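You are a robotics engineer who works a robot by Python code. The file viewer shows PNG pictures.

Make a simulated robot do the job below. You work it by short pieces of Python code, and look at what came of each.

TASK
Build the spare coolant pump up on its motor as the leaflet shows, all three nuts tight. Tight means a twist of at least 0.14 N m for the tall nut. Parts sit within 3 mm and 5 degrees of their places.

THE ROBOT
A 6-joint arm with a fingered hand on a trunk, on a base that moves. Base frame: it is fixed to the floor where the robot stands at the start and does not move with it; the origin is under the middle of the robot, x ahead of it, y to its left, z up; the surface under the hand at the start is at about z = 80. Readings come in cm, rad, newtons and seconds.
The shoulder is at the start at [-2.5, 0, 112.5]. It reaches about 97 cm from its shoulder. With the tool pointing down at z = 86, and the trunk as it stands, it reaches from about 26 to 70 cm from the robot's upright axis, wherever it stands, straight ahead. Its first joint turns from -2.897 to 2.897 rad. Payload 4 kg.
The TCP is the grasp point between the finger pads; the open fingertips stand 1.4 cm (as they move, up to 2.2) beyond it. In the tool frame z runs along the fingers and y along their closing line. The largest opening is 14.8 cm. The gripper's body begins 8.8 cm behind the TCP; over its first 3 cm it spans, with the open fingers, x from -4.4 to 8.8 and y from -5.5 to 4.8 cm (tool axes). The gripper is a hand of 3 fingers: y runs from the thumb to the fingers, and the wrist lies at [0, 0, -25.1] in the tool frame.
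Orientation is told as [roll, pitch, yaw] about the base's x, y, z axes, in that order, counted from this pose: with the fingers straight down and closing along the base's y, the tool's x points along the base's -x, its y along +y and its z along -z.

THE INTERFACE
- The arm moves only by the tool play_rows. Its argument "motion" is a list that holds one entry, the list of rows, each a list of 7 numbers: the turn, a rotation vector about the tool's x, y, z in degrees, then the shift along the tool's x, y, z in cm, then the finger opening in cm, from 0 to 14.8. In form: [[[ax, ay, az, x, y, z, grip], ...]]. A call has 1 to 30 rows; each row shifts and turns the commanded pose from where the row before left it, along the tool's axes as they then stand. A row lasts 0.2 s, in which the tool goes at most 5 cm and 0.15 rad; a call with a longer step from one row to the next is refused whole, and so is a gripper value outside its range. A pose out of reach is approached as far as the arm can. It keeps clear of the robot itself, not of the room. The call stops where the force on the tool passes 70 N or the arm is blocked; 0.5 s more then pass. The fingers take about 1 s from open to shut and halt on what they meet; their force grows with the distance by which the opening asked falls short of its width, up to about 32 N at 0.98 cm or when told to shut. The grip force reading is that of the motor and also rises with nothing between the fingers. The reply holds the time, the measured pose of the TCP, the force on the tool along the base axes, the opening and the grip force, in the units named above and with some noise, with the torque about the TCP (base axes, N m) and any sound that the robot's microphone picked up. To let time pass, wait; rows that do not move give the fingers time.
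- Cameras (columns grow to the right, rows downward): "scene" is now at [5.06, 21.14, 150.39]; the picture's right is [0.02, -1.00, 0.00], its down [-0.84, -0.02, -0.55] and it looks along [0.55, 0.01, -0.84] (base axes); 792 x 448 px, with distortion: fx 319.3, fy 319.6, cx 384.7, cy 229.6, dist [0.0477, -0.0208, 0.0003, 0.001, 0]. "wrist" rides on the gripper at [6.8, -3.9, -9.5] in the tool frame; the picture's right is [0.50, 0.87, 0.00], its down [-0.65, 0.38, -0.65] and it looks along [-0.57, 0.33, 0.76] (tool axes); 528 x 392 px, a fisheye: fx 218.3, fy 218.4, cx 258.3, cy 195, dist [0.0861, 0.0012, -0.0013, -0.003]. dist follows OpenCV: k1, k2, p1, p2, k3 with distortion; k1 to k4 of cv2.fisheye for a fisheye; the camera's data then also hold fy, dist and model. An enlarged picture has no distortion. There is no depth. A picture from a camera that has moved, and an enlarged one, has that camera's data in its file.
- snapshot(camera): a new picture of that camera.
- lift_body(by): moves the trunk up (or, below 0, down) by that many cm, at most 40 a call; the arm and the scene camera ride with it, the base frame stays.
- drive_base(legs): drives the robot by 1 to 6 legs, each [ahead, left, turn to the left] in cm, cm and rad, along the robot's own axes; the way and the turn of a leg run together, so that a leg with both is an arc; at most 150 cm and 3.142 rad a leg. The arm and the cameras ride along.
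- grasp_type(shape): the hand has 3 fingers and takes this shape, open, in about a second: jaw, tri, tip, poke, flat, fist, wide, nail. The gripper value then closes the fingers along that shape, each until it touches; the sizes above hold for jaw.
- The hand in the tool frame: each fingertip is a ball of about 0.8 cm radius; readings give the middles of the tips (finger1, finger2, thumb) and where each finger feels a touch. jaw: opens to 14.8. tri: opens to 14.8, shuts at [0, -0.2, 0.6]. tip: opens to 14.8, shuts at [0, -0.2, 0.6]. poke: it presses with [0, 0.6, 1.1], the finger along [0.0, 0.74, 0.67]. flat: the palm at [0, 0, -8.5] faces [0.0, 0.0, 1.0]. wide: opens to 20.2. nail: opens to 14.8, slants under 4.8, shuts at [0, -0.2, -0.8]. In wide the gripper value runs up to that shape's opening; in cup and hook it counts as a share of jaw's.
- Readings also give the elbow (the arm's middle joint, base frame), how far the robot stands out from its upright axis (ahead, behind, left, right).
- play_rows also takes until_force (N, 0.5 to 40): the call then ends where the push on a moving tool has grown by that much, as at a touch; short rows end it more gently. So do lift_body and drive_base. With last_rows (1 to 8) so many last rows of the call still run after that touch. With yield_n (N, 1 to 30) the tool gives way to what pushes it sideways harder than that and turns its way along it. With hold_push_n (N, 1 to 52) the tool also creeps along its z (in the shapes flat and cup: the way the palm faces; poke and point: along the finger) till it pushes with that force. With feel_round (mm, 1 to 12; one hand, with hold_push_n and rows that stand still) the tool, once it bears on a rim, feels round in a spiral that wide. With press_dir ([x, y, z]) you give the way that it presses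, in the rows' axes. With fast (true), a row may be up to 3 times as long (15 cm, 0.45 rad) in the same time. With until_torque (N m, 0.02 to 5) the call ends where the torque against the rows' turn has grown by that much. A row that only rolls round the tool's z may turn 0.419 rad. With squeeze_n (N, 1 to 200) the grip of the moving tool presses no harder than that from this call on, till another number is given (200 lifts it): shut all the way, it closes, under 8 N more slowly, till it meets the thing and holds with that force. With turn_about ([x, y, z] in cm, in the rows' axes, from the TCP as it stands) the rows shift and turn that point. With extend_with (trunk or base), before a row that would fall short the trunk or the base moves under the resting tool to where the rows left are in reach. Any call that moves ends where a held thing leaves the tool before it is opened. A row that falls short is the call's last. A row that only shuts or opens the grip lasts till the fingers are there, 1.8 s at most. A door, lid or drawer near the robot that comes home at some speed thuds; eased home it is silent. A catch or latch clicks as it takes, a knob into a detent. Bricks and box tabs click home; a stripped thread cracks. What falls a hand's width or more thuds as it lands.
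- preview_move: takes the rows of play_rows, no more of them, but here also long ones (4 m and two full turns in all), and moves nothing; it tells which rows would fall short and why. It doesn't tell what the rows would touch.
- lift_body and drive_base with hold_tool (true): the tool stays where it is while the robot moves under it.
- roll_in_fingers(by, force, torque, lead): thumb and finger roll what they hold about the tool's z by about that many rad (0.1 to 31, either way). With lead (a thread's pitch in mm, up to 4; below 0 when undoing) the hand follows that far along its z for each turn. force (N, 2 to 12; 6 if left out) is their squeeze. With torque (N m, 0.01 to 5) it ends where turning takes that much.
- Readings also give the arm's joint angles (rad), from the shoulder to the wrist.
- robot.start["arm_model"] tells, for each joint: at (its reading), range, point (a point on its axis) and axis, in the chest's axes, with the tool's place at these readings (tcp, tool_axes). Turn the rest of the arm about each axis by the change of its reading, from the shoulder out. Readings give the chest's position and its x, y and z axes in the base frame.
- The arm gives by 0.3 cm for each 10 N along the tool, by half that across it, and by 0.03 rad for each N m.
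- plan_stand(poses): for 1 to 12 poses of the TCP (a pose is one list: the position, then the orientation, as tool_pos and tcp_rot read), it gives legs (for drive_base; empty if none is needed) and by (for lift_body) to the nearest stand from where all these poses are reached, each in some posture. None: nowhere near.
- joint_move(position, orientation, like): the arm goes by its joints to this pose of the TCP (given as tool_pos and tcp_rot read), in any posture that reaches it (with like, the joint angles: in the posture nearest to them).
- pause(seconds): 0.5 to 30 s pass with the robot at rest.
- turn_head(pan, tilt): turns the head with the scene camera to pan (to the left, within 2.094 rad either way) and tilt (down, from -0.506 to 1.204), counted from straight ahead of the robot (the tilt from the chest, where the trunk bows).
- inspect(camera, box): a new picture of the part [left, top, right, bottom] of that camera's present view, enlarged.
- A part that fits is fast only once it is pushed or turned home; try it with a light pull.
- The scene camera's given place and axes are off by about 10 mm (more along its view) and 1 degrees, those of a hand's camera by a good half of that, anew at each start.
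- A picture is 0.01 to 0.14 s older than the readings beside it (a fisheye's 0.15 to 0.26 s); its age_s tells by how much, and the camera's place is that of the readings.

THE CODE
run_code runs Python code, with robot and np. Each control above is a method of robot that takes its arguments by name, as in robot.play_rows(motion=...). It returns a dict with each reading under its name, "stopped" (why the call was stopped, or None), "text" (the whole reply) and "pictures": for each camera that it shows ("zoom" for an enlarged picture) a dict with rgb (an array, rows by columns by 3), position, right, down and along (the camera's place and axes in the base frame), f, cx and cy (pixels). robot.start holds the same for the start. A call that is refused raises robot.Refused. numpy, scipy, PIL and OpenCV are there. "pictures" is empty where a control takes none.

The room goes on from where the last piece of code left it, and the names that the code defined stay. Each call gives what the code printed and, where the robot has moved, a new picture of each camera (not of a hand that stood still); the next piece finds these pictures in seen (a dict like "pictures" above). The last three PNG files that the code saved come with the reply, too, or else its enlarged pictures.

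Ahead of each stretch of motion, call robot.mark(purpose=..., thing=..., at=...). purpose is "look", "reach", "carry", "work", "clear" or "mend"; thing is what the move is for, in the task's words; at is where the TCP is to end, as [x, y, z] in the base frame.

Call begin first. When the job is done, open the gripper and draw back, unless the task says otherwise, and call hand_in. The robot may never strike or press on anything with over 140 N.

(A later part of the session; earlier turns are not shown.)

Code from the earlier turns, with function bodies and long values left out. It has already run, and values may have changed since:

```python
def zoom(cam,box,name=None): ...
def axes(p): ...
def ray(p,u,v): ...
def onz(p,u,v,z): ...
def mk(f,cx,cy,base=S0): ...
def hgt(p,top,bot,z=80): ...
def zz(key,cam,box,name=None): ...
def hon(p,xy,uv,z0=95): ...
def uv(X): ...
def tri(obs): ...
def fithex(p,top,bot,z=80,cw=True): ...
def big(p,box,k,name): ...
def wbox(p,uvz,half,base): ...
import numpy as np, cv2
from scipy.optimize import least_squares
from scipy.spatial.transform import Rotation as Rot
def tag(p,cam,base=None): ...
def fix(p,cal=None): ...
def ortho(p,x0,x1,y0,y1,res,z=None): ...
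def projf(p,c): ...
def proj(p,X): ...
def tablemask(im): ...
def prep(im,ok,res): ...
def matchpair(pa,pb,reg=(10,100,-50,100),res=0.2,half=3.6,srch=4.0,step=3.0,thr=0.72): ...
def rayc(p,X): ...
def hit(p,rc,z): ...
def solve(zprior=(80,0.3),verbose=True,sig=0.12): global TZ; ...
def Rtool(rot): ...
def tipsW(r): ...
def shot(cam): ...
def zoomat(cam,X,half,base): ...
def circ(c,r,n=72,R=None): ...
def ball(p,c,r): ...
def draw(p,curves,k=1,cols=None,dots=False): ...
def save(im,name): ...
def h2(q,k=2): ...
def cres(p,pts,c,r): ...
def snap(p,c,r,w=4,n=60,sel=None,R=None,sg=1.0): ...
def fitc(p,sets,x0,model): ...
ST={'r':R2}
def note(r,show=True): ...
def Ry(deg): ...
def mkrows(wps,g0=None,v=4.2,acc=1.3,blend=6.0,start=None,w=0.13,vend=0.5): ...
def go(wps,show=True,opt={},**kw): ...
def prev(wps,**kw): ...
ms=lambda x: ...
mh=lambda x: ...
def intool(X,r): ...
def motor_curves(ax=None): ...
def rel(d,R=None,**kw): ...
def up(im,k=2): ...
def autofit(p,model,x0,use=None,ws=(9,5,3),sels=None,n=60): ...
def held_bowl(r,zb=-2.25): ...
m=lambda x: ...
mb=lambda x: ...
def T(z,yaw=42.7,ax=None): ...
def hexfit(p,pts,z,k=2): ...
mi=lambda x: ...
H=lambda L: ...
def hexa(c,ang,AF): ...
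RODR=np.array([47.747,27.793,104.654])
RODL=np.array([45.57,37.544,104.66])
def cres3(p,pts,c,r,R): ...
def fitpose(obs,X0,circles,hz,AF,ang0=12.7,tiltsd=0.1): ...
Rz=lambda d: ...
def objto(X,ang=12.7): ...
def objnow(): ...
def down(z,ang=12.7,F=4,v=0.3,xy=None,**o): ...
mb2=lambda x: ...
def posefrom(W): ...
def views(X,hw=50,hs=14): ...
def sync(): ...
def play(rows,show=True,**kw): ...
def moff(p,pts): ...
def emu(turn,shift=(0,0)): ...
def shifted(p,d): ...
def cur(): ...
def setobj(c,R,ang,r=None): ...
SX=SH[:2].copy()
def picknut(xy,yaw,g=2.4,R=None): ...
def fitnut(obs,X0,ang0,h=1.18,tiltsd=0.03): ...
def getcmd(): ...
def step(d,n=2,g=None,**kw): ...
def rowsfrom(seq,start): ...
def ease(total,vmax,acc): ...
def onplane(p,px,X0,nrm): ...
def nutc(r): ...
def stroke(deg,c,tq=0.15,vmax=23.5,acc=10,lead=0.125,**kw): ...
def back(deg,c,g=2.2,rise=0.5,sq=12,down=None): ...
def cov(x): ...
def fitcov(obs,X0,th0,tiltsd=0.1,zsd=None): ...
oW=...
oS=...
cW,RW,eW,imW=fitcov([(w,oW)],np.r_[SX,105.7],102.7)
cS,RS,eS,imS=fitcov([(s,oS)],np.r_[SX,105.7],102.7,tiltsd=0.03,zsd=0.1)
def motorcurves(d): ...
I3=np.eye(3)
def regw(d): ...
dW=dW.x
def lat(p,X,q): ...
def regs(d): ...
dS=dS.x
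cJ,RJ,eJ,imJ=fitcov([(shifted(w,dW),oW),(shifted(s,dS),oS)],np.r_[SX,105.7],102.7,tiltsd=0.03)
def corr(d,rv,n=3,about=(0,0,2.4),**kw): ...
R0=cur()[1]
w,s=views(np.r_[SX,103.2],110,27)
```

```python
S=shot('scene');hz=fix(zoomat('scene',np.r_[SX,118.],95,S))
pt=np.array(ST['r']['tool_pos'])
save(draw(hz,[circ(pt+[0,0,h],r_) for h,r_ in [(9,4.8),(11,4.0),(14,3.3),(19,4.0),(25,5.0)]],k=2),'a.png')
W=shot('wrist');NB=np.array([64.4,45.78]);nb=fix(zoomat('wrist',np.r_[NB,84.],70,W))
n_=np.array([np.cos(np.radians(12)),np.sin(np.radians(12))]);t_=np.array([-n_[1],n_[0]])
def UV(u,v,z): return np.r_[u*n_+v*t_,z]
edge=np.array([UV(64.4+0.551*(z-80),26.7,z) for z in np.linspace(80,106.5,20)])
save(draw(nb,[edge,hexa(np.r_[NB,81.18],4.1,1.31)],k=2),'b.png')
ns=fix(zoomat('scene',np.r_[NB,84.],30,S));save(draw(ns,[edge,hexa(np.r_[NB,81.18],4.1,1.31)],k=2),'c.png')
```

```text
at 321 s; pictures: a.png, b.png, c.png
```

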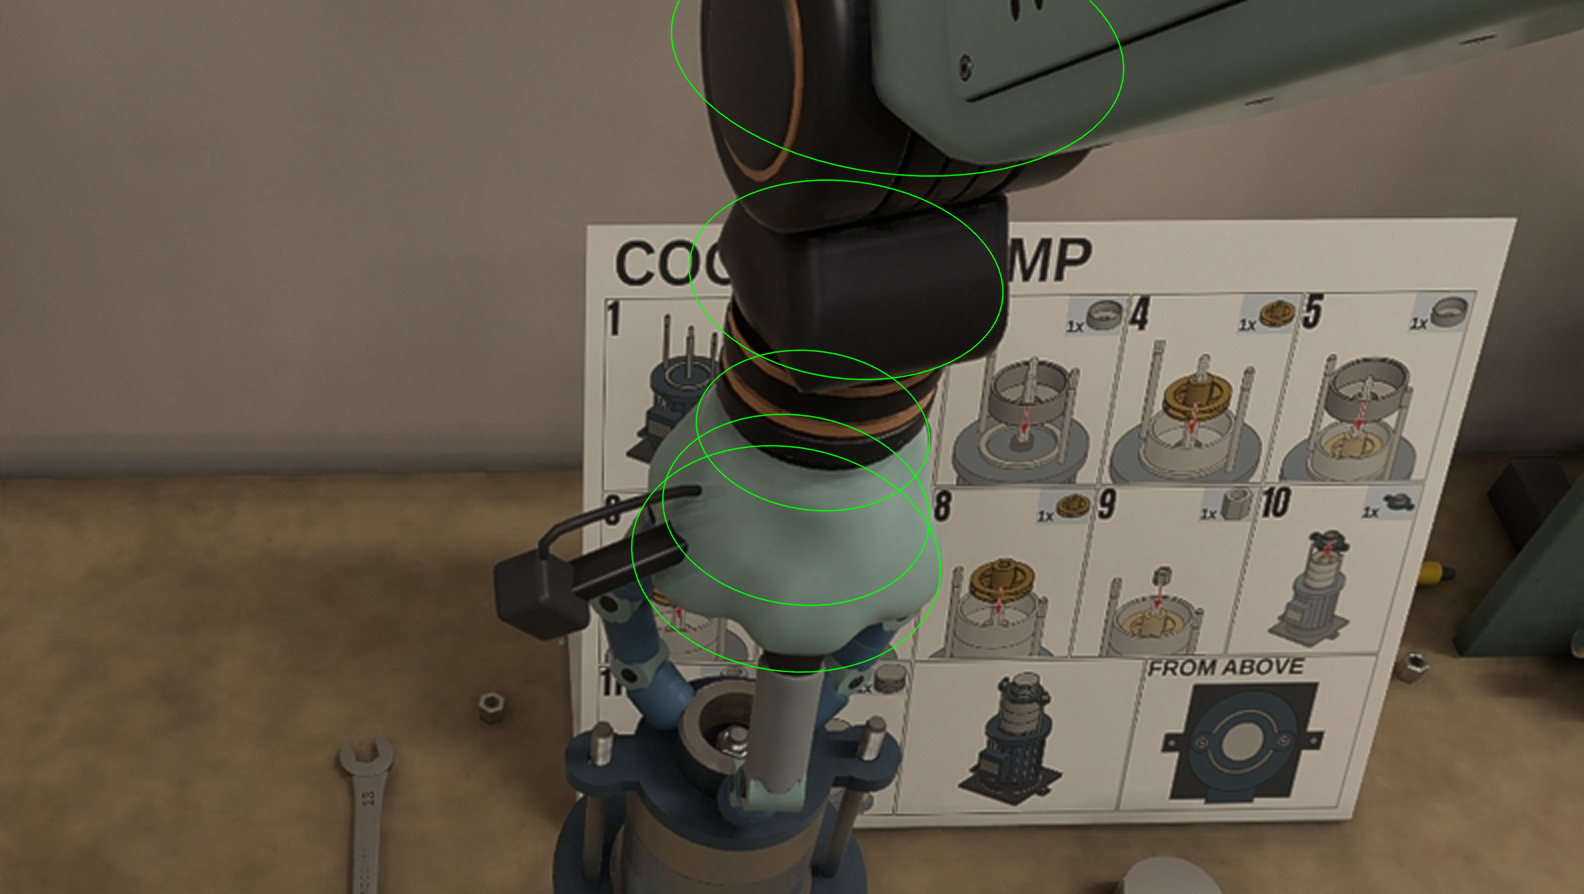

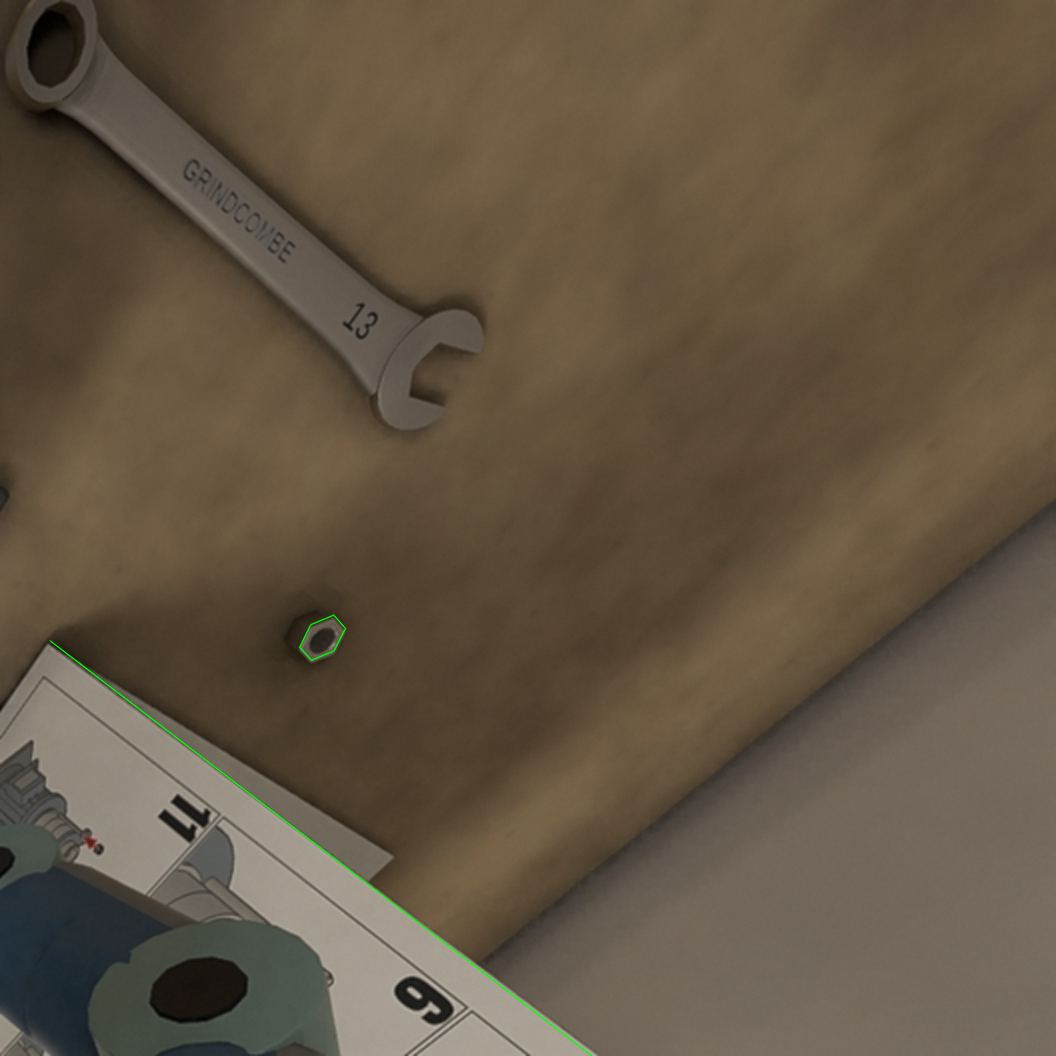

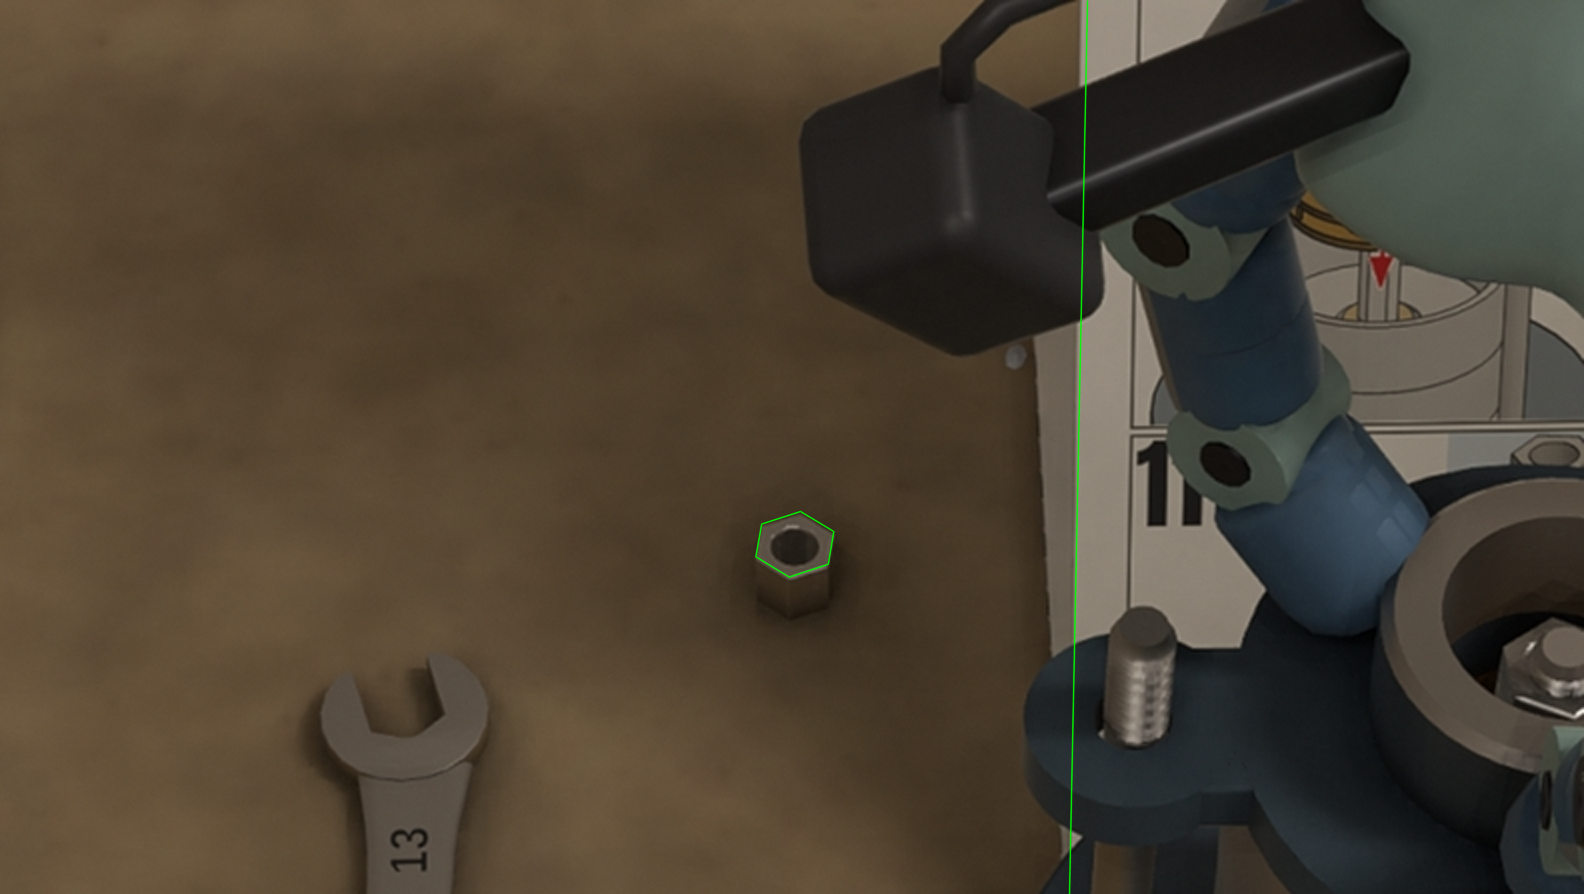

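```python
def tilted(yaw,tdeg,tdir):
    a=np.radians(tdir);return Rot.from_rotvec(np.radians(tdeg)*np.array([-np.sin(a),np.cos(a),0])).as_matrix()@Ry(yaw)
RB=tilted(-55.9,3,90);print(-RB[:,2])
robot.mark(purpose='clear',thing='cover',at=[float(SX[0]),float(SX[1]),108.5])
r=play([[0,0,0,0,0,0,5.6],[0,0,0,0,0,-0.8,5.6],[0,0,0,0,0,-1.6,5.6]],show=False)
p0,R0=getcmd()
robot.mark(purpose='reach',thing='second tall nut',at=[*map(float,NB),81.55])
wps=[(p0+[0.5,1.5,3.5],None,5.0),(UV(68,36.5,106),RB,2.6),(UV(72,35,93),RB,2.4),(UV(72.5,32.6,86.5),RB,2.4),(UV(72.5,31.7,84.3),RB,2.4)]
rows=mkrows(wps,start=(p0,R0),v=3.8,acc=1.1,vend=0.3);print(len(rows),robot.preview_move(motion=[rows])['text'][:300])
r=play(rows)
w,s=views(np.r_[NB,81.5],60,22)
save(up(w['rgb']),'a.png');save(up(s['rgb']),'b.png')
S=shot('scene');save(up(zoomat('scene',np.r_[NB,95.],70,S)['rgb']),'c.png')
```

```text
[0.    0.052 0.999]
cmd [ 46.443  32.524 107.066] [ 0.003  0.014 -1.395] meas-cmd [ 0.085 -0.1   -0.171] rms 0.025
16 every row is in reach
fingertips at the last pose, as now bent (base frame): [[64.1, 49.6, 83.5], [67.6, 44.5, 83.8], [61.3, 44.0, 83.8]]
t: 326.2 | tool_pos: [64.45, 46.13, 84.28] | tcp_rot: [-0.031, -0.047, -0.977] | ft_force: [-0.3, 0.0, -0.3] | torque: [-0.01, 0.01, -0.02] | opening: 2.39 | finger_force: 0.1 | fingertips: [[1.69, 1.0, 0.66], [-1.71, 0.99, 0.55], [-0.03, -2.02, 0.58]] | joint angles: [-0.099, 0.85, 0.0, 1.337, -0.08, 0.852, 0.045] | joints allow a turn about the tool's z of: [2.967, -2.967]
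   pic pose [64.474 45.975 84.255] [-0.029 -0.044 -0.975]
settled [64.474 45.975 84.255] [-0.029 -0.044 -0.975] zoom pose diff [0. 0. 0.]
at 326 s; pictures: scene, wrist, a.png, b.png, c.png
```

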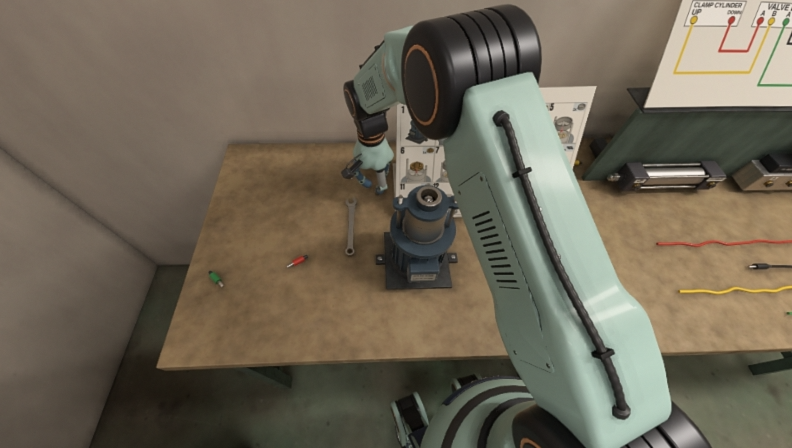

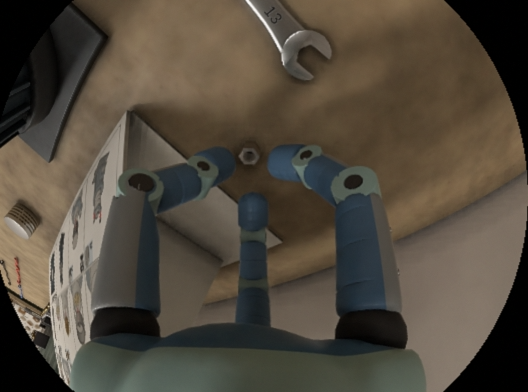

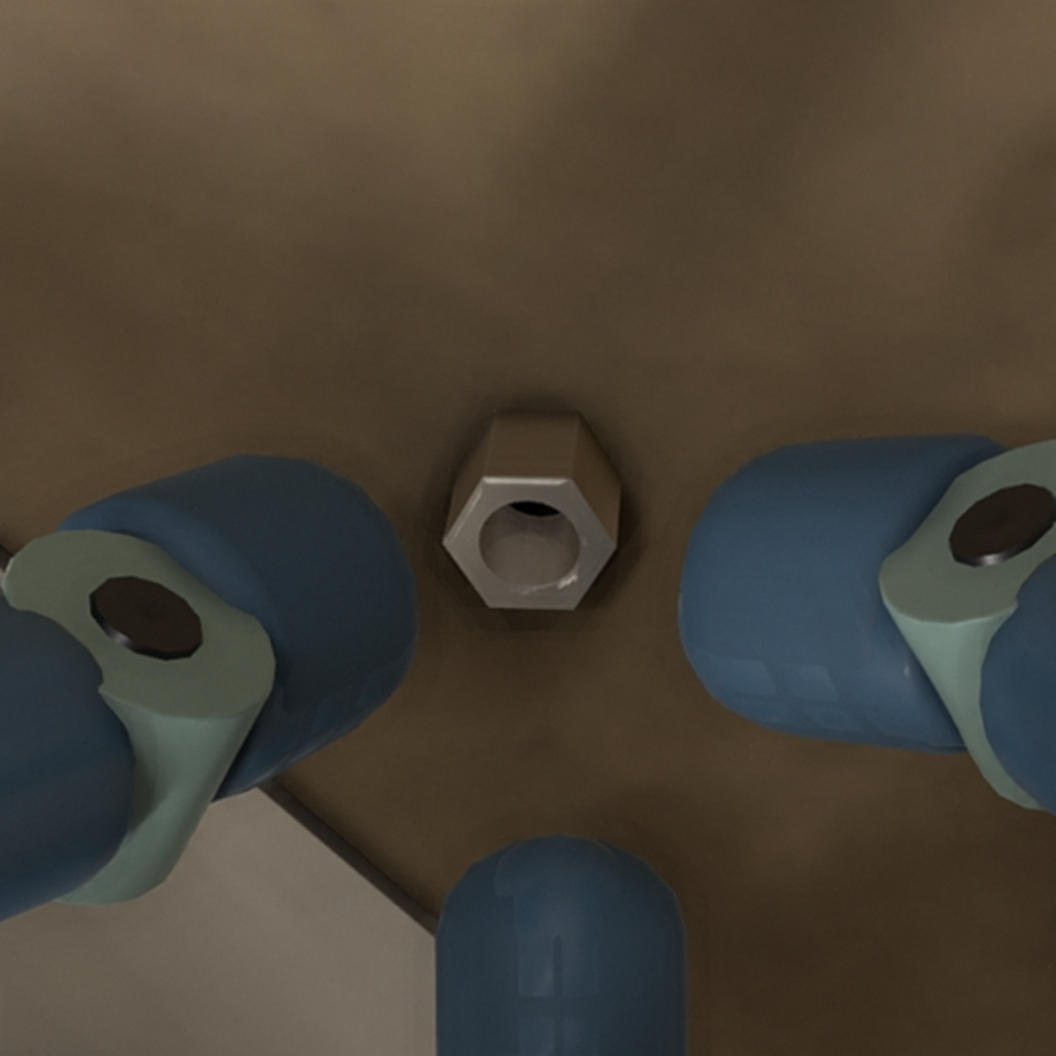

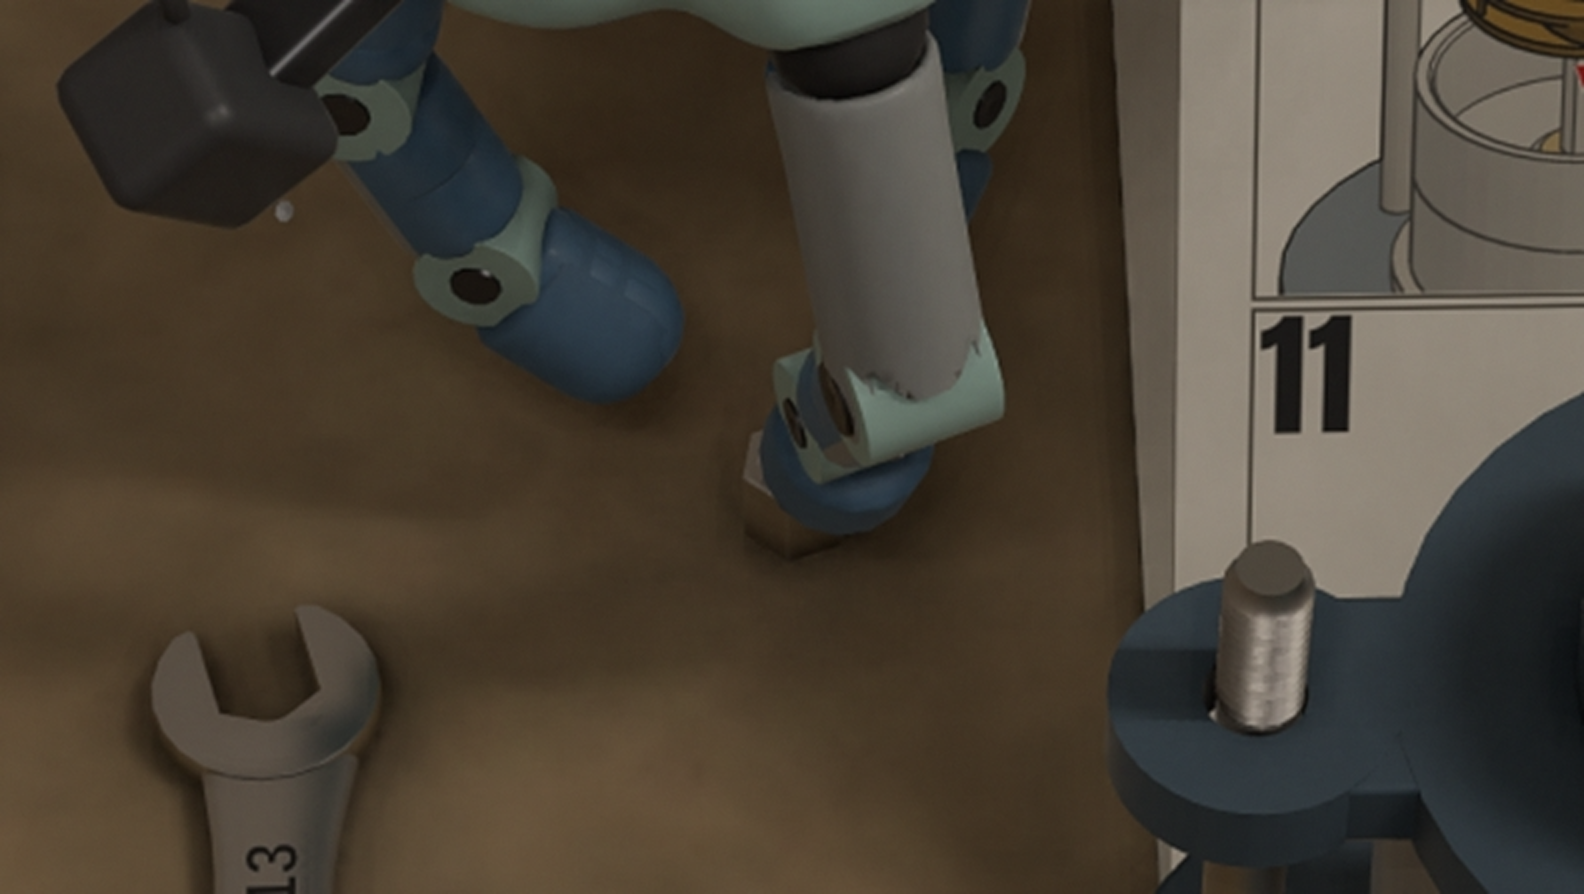

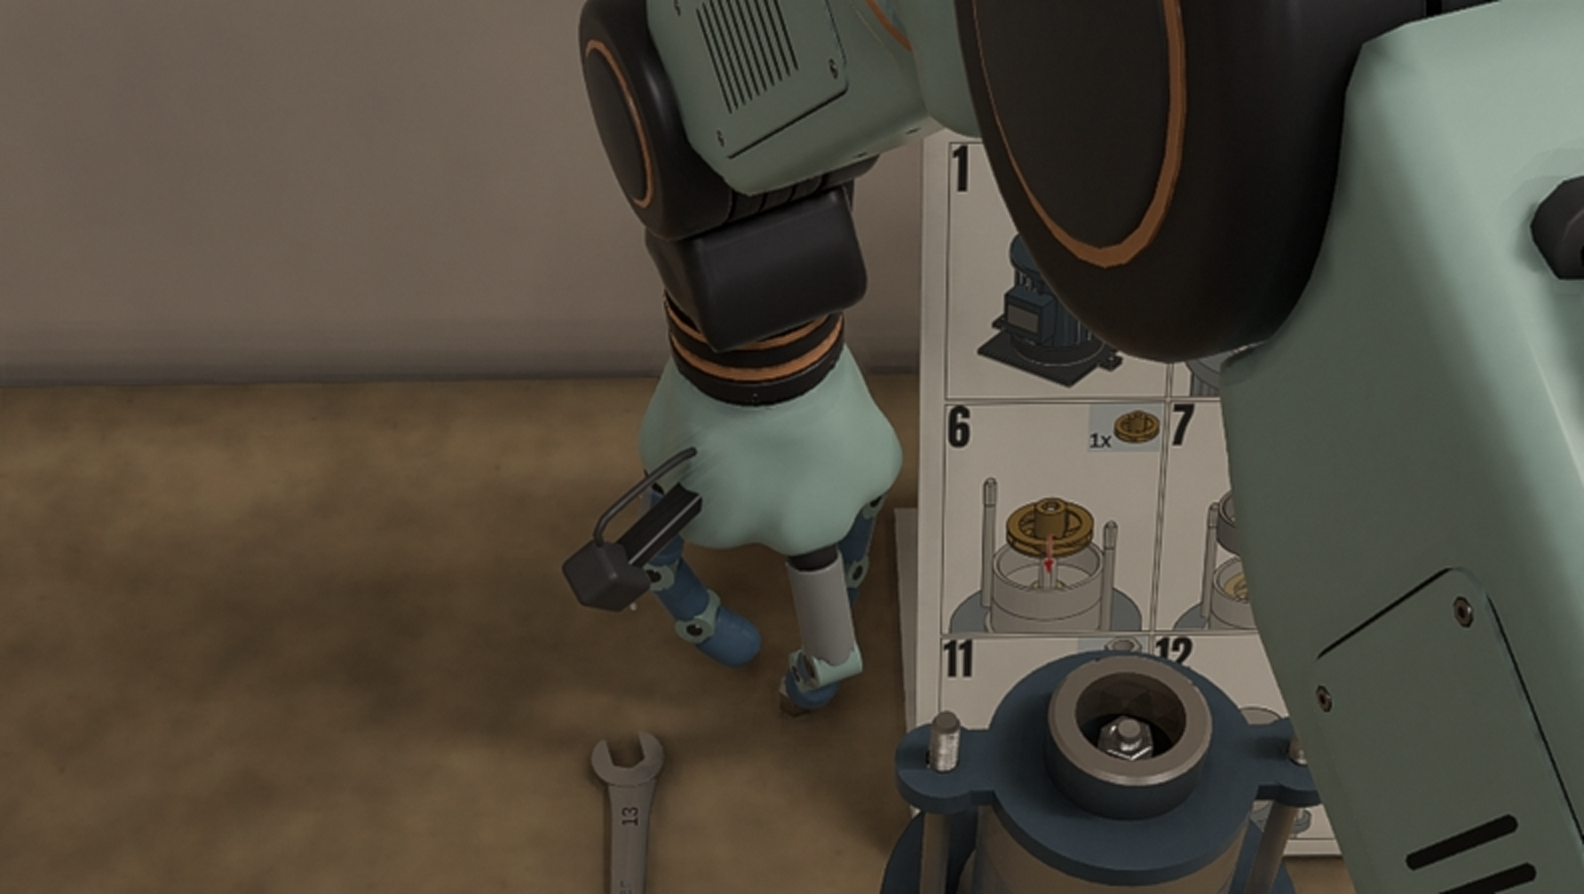

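```python
for z in (81.08,81.18,81.3): print(z,onz(w,*h2((530,545)),z))
ob=[(w,{'top':[(484,477),(573,478),(616,545),(573,610),(487,607),(443,542)],'c':(530,545),'edge':[(495,413),(580,414),(621,487)]})]
c,R,a,ims=fitnut(ob,np.r_[NB,80],4.1,tiltsd=0.002)
getcmd();save(ims[0],'a.png')
```

```text
81.08 [64.493 45.65  81.08 ]
81.18 [64.44  45.686 81.18 ]
81.3 [64.378 45.729 81.3  ]
nut base [64.614 45.563 79.666] top [64.613 45.563 80.846] tilt [-0.001 -0.019] ang 2.9 res 0.42
cmd [64.307 46.075 84.327] [-0.029 -0.043 -0.975] meas-cmd [ 0.166 -0.1   -0.072] rms 0.023
at 326 s; pictures: scene, wrist, a.png
```

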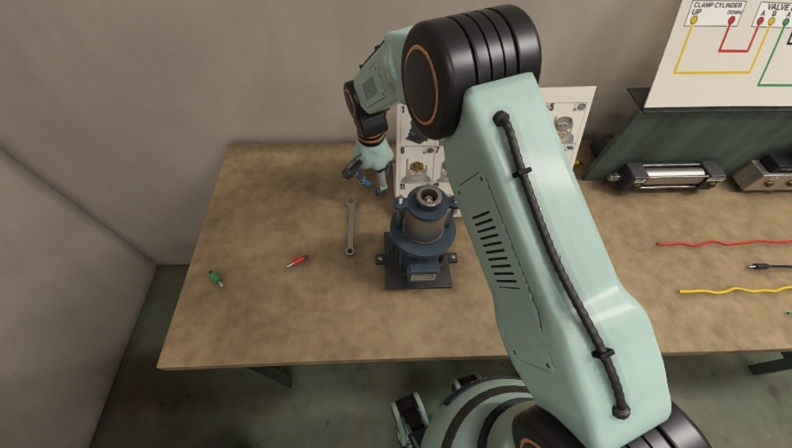

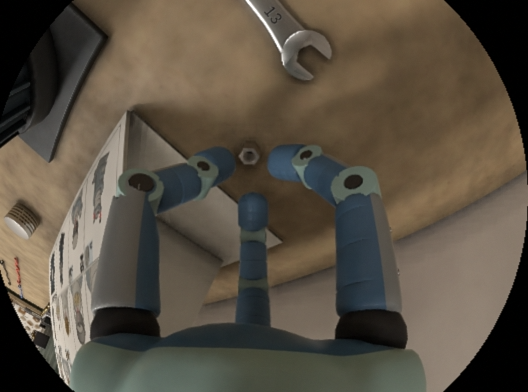

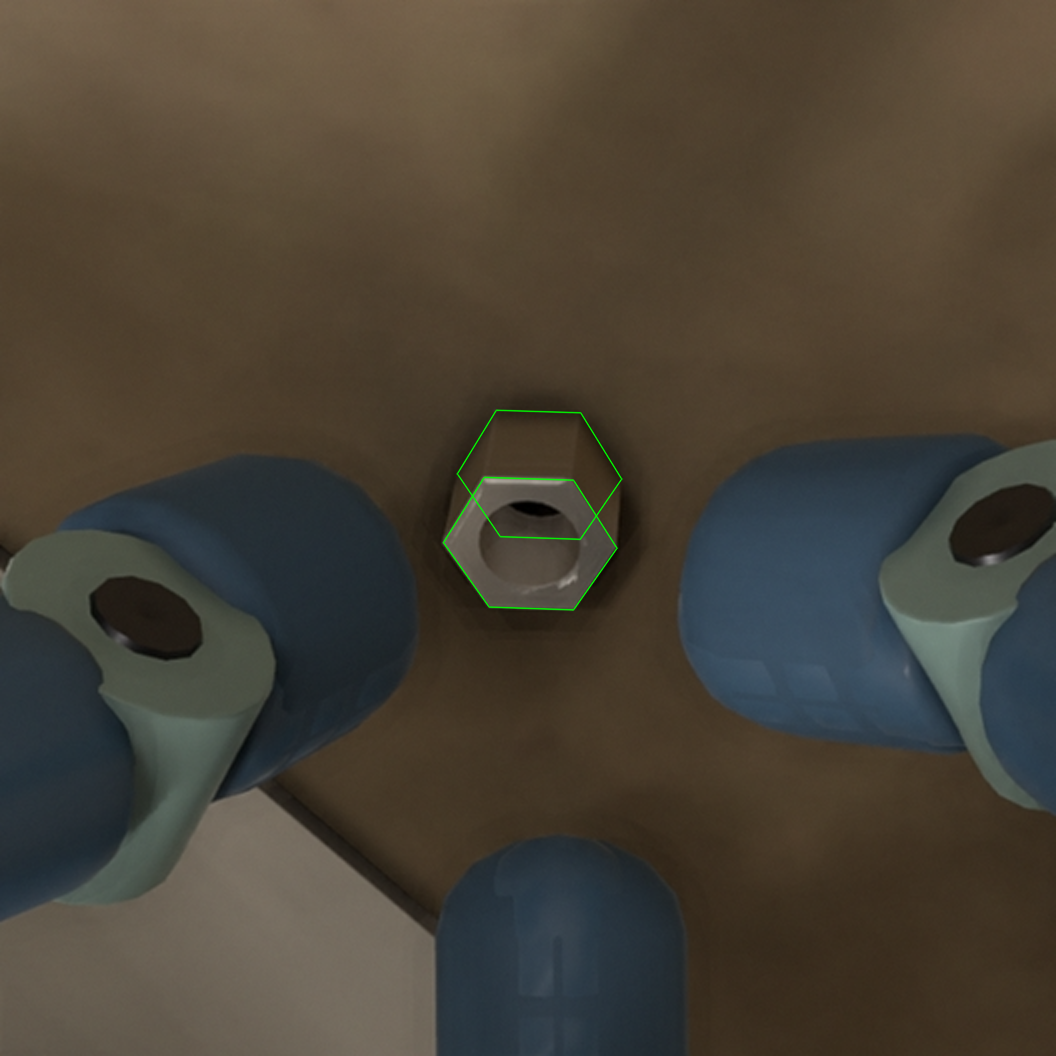

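```python
R0=cur()[1]
D=[([0,-0.12,-0.6],2.4),([0,-0.11,-0.8],2.3),([0,-0.03,-0.6],2.2),([0,0,-0.35],2.2)]+[([0,0,-0.1],2.2)]*7
r=play([[0,0,0,*map(float,R0.T@np.array(d)),g] for d,g in D],until_force=1.5)
w,s=views(np.r_[NB,81.0],60,16)
save(up(w['rgb']),'a.png');save(up(s['rgb']),'b.png')
```

```text
t: 329.1 | tool_pos: [64.36, 45.95, 81.46] | tcp_rot: [-0.029, -0.047, -0.977] | ft_force: [0.8, -0.4, 0.6] | torque: [0.04, 0.02, -0.01] | opening: 2.28 | finger_force: 0.2 | fingertips: [[1.54, 0.87, 0.55], [-1.61, 1.05, 0.58], [-0.05, -1.85, 0.64]] | touch: [[1.56, 0.93, 1.48], -, -] | joint angles: [-0.096, 0.894, 0.0, 1.34, -0.082, 0.805, 0.047] | joints allow a turn about the tool's z of: [2.967, -2.967] | stopped in row 11: the force on the tool changed by as much as was asked; the commanded pose now lies on the row's line, as far along as the tool got
   pic pose [64.395 45.77  81.557] [-0.03  -0.046 -0.976]
settled [64.395 45.77  81.557] [-0.03  -0.046 -0.976] zoom pose diff [0. 0. 0.]
at 329 s; pictures: scene, wrist, a.png, b.png
```

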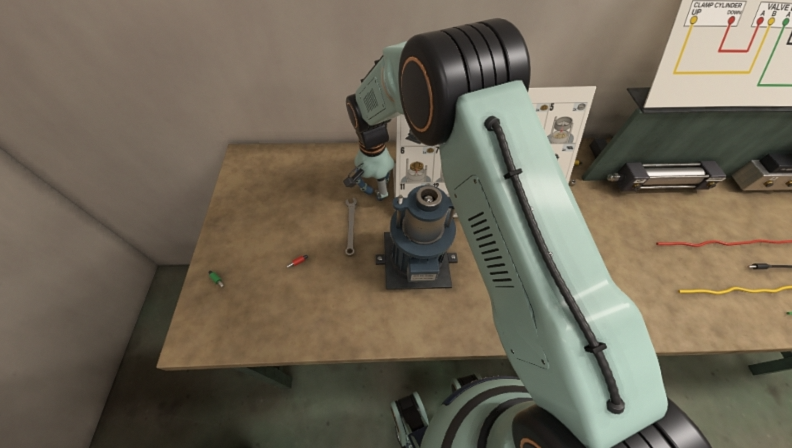

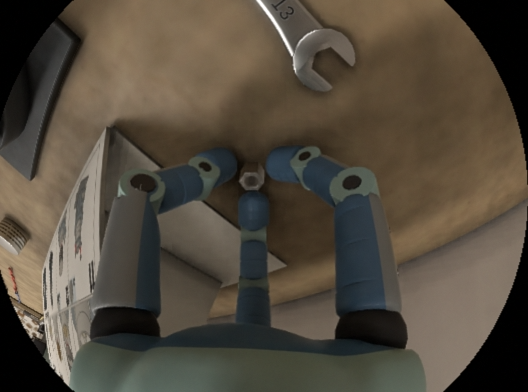

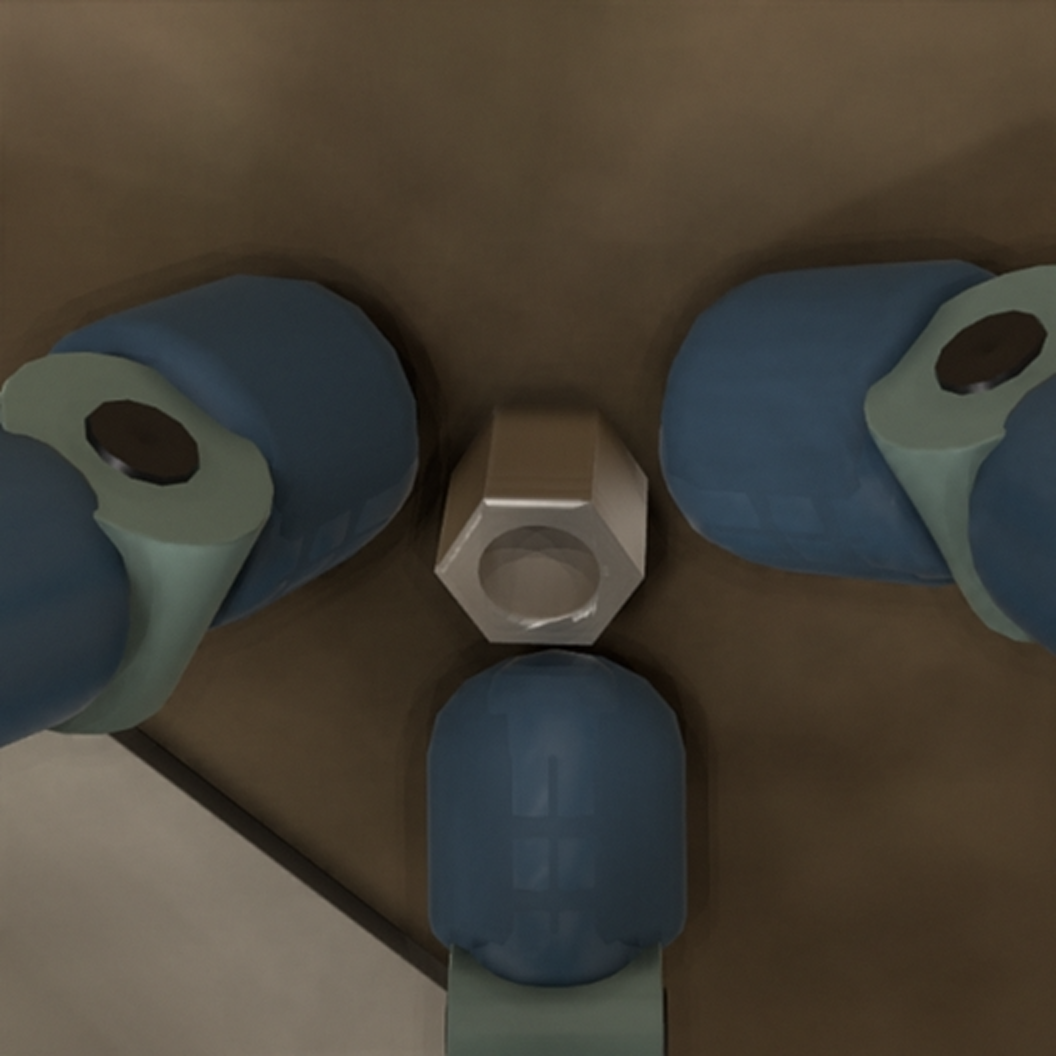

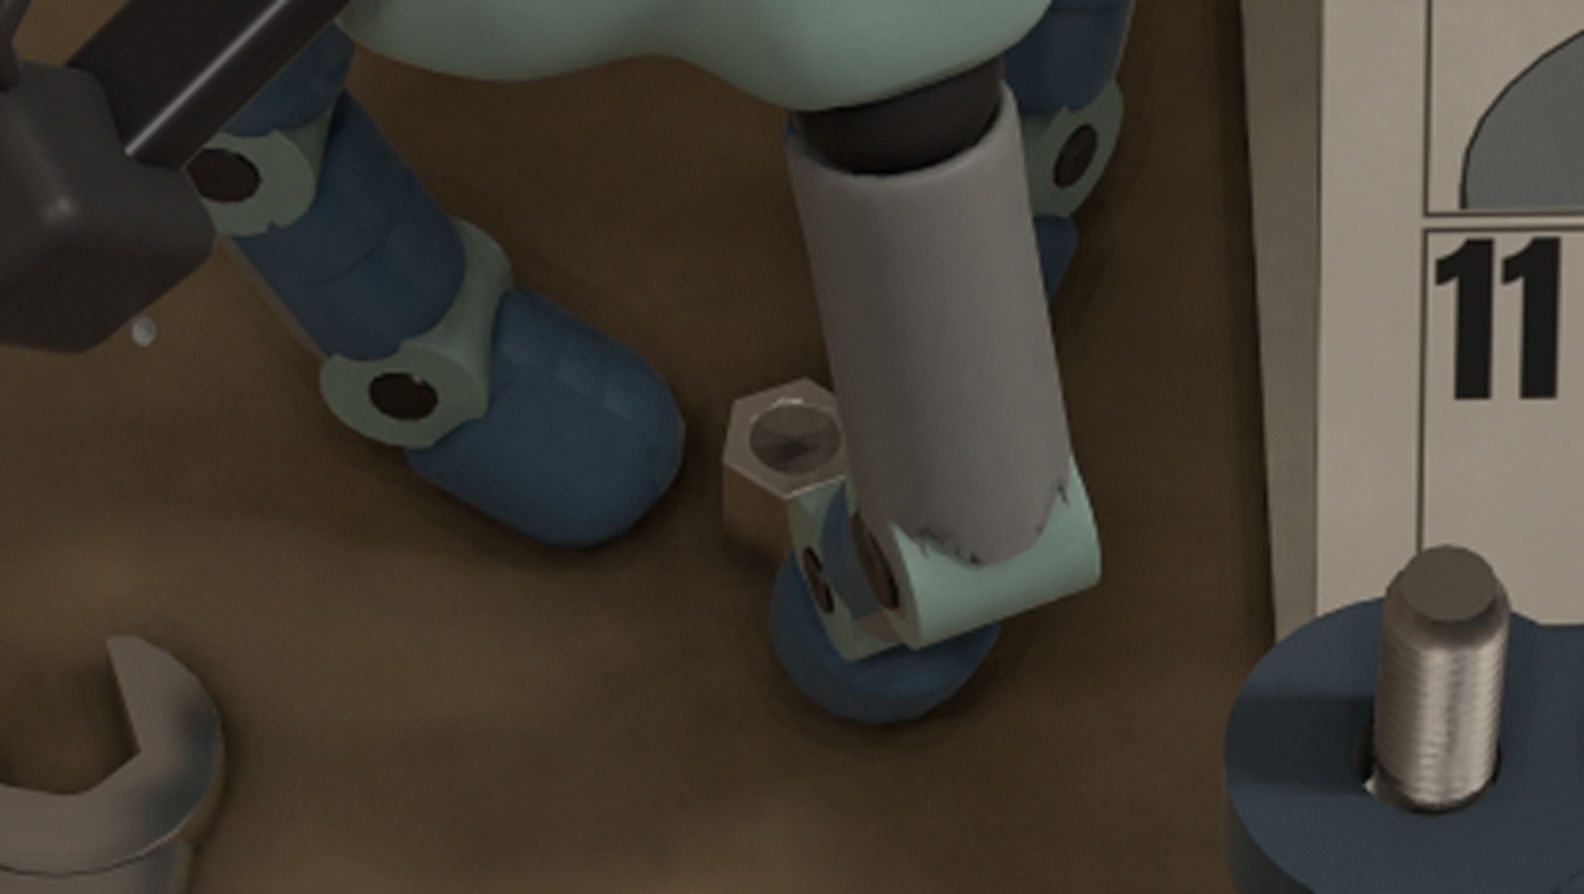

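```python
r=play([[0,0,0,0.04,0,-0.08,2.2],[0,0,0,0,0,0,2.2],[0,0,0,0,0,0,0.0],[0,0,0,0,0,0,0.0]],squeeze_n=7)
print(nutc(r))
w,s=views(np.r_[NB,81.0],50,16)
save(up(w['rgb']),'a.png');save(up(s['rgb']),'b.png')
```

```text
t: 330.8 | tool_pos: [64.35, 45.94, 81.5] | tcp_rot: [-0.029, -0.047, -0.975] | ft_force: [-0.4, 0.3, 0.2] | mean force: [0.02, -0.2, 0.83] | torque: [0.01, 0.01, -0.01] | opening: 0.93 | finger_force: 7.4 | fingertips: [[0.95, 0.59, 0.6], [-1.17, 0.6, 0.57], [0.04, -1.14, 0.63]] | touch: [[0.47, 0.34, 0.59], [-0.62, 0.41, 0.57], [-0.01, -0.65, 0.5]] | joint angles: [-0.096, 0.892, 0.0, 1.342, -0.084, 0.806, 0.049] | joints allow a turn about the tool's z of: [2.967, -2.967]
   pic pose [64.383 45.752 81.599] [-0.03  -0.046 -0.976]
(array([-0.113,  0.05 ]), array([1.118, 1.313, 1.14 ]))
settled [64.383 45.752 81.599] [-0.03  -0.046 -0.976] zoom pose diff [0. 0. 0.]
at 331 s; pictures: scene, wrist, a.png, b.png
```

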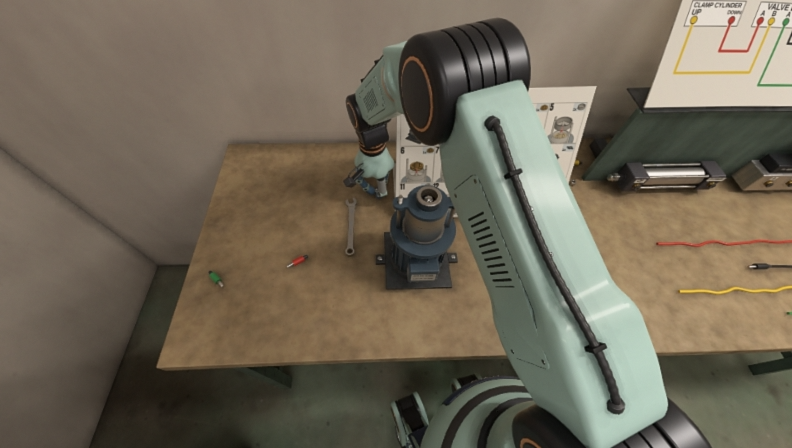

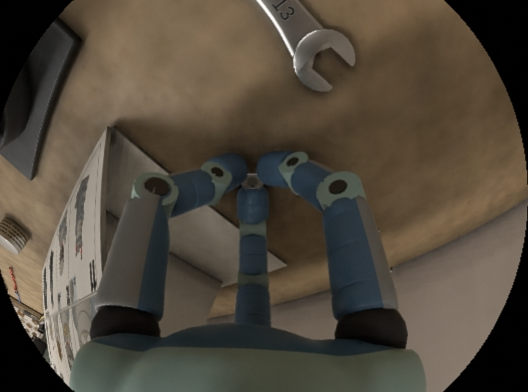

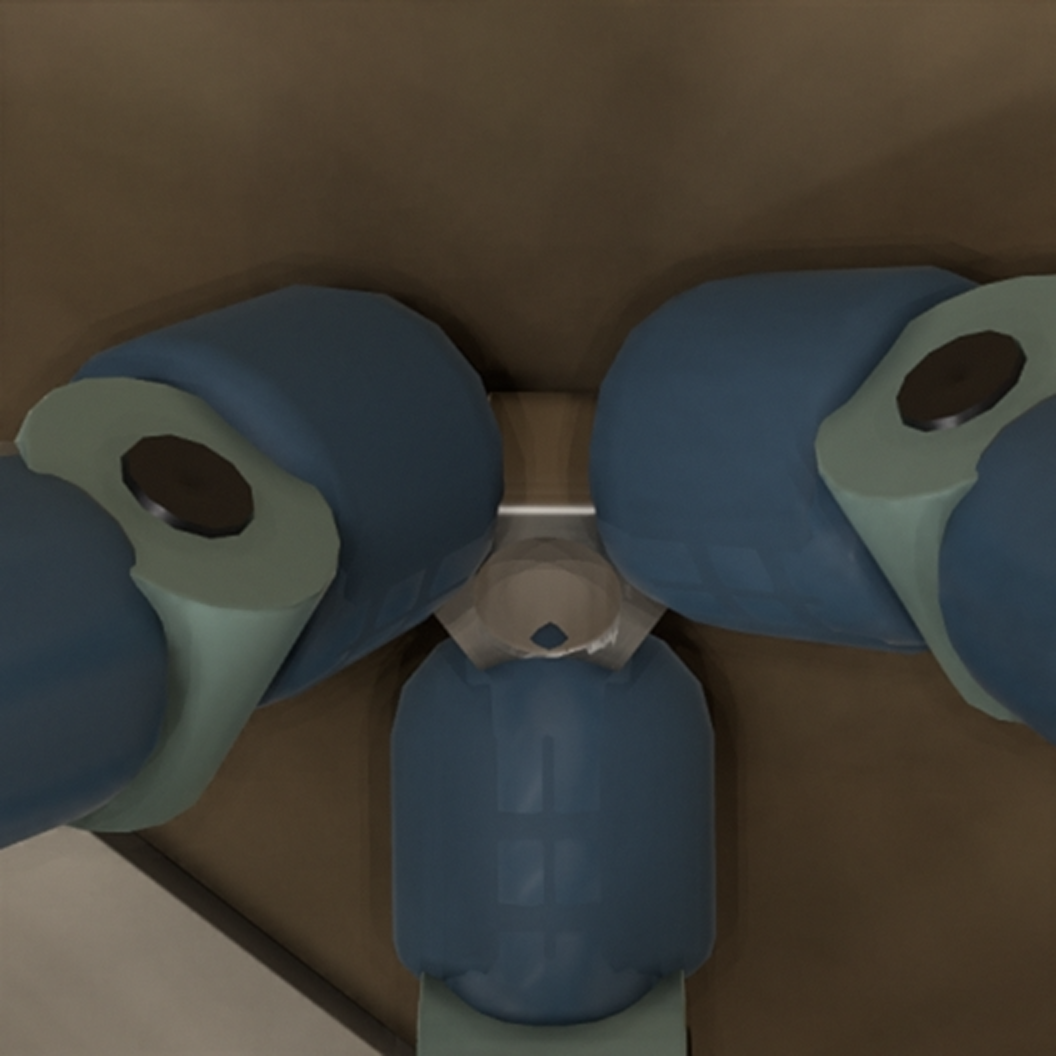

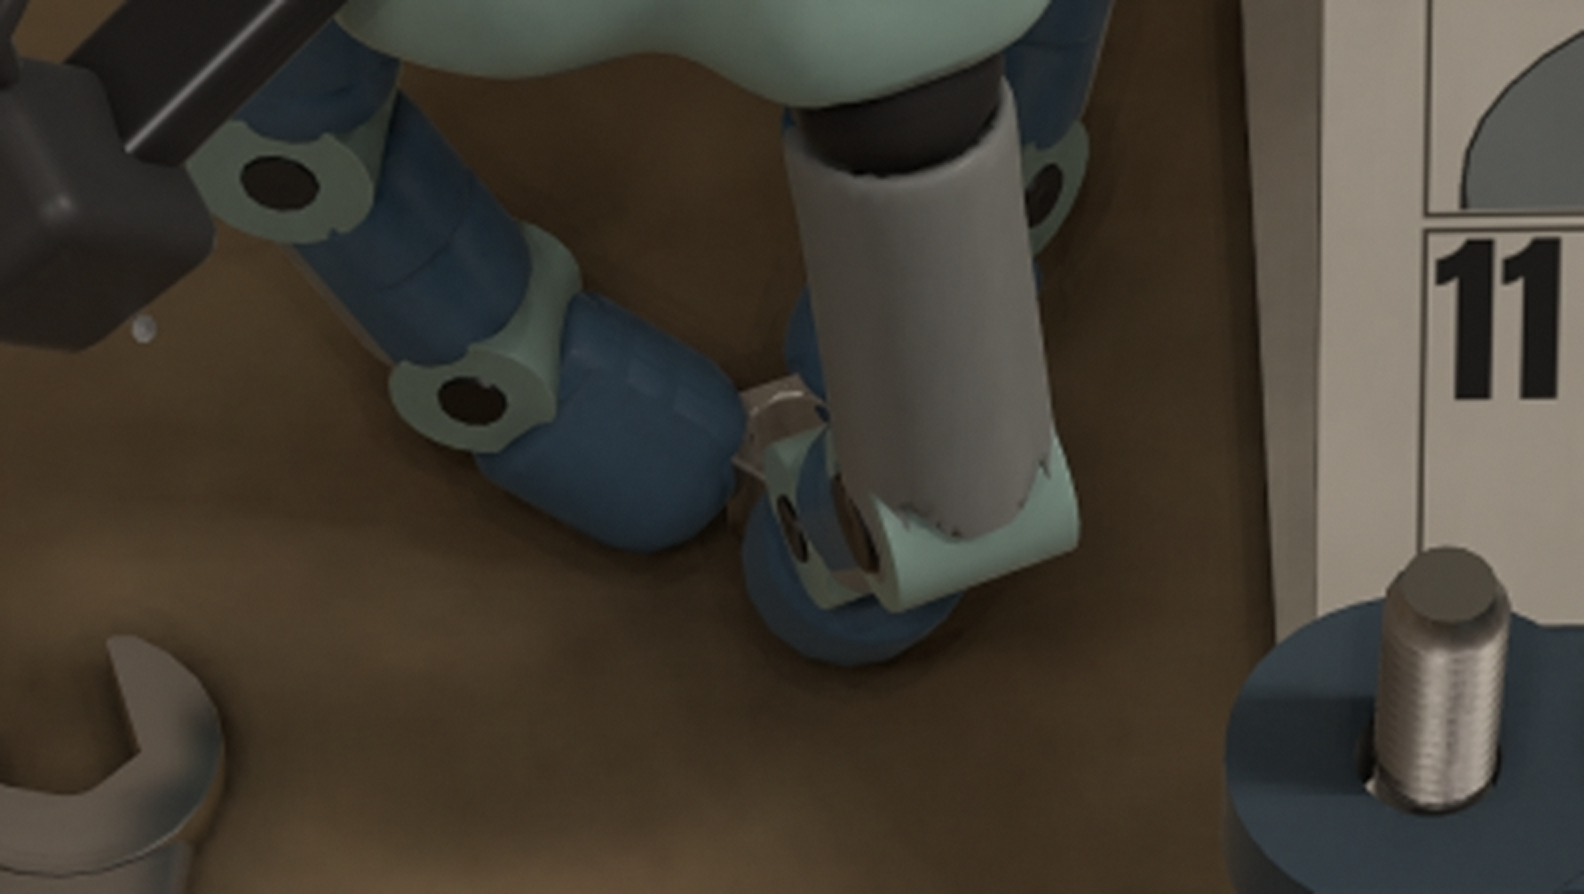

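```python
def Rzd(deg): return Rot.from_rotvec([0,0,np.radians(deg)]).as_matrix()
p0,R0=getcmd()
robot.mark(purpose='carry',thing='second tall nut',at=[float(RODL[0]),float(RODL[1]),105.2])
RL_=Rzd(154)@R0;hn=np.array([-0.09,0.04,0.55])
off=RL_@hn;tgt=np.r_[RODL[:2]-off[:2],106.9]
wps=[(p0+[0,0.1,2.5],None,0),(UV(71.5,35,91),Rzd(15)@R0,0),(UV(63,34,108),Rzd(80)@R0,0),(np.r_[tgt[:2],110],Rzd(146)@R0,0),(tgt,RL_,0)]
rows=mkrows(wps,start=(p0,R0),v=3.4,acc=0.8,vend=0.3,w=0.145);print(len(rows),robot.preview_move(motion=[rows])['text'][:300])
r=play(rows)
w,s=views(RODL+[0,0,0.6],60,14)
save(up(w['rgb']),'a.png');save(up(s['rgb']),'b.png')
```

```text
cmd [64.303 45.833 81.722] [-0.029 -0.043 -0.975] meas-cmd [ 0.08  -0.081 -0.123] rms 0.025
24 every row is in reach
fingertips at the last pose, as now bent (base frame): [[45.2, 36.4, 106.2], [44.9, 38.5, 106.4], [46.8, 37.6, 106.4]]
t: 336.0 | tool_pos: [45.48, 37.4, 106.97] | tcp_rot: [-0.025, -0.042, 1.712] | ft_force: [-0.5, -0.3, -0.2] | torque: [-0.02, 0.0, 0.01] | opening: 0.93 | finger_force: 7.1 | fingertips: [[0.95, 0.59, 0.6], [-1.17, 0.6, 0.57], [0.03, -1.2, 0.51]] | touch: [[0.53, 0.34, 0.6], [-0.59, 0.41, 0.43], [0.04, -0.58, 0.57]] | joint angles: [-0.143, -0.002, 0.0, 2.07, 0.01, 0.901, -2.66] | joints allow a turn about the tool's z of: [5.585, -0.349]
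   pic pose [ 45.412  37.325 106.8  ] [-0.026 -0.043  1.714]
settled [ 45.412  37.325 106.8  ] [-0.026 -0.043  1.714] zoom pose diff [0. 0. 0.]
at 336 s; pictures: scene, wrist, a.png, b.png
```

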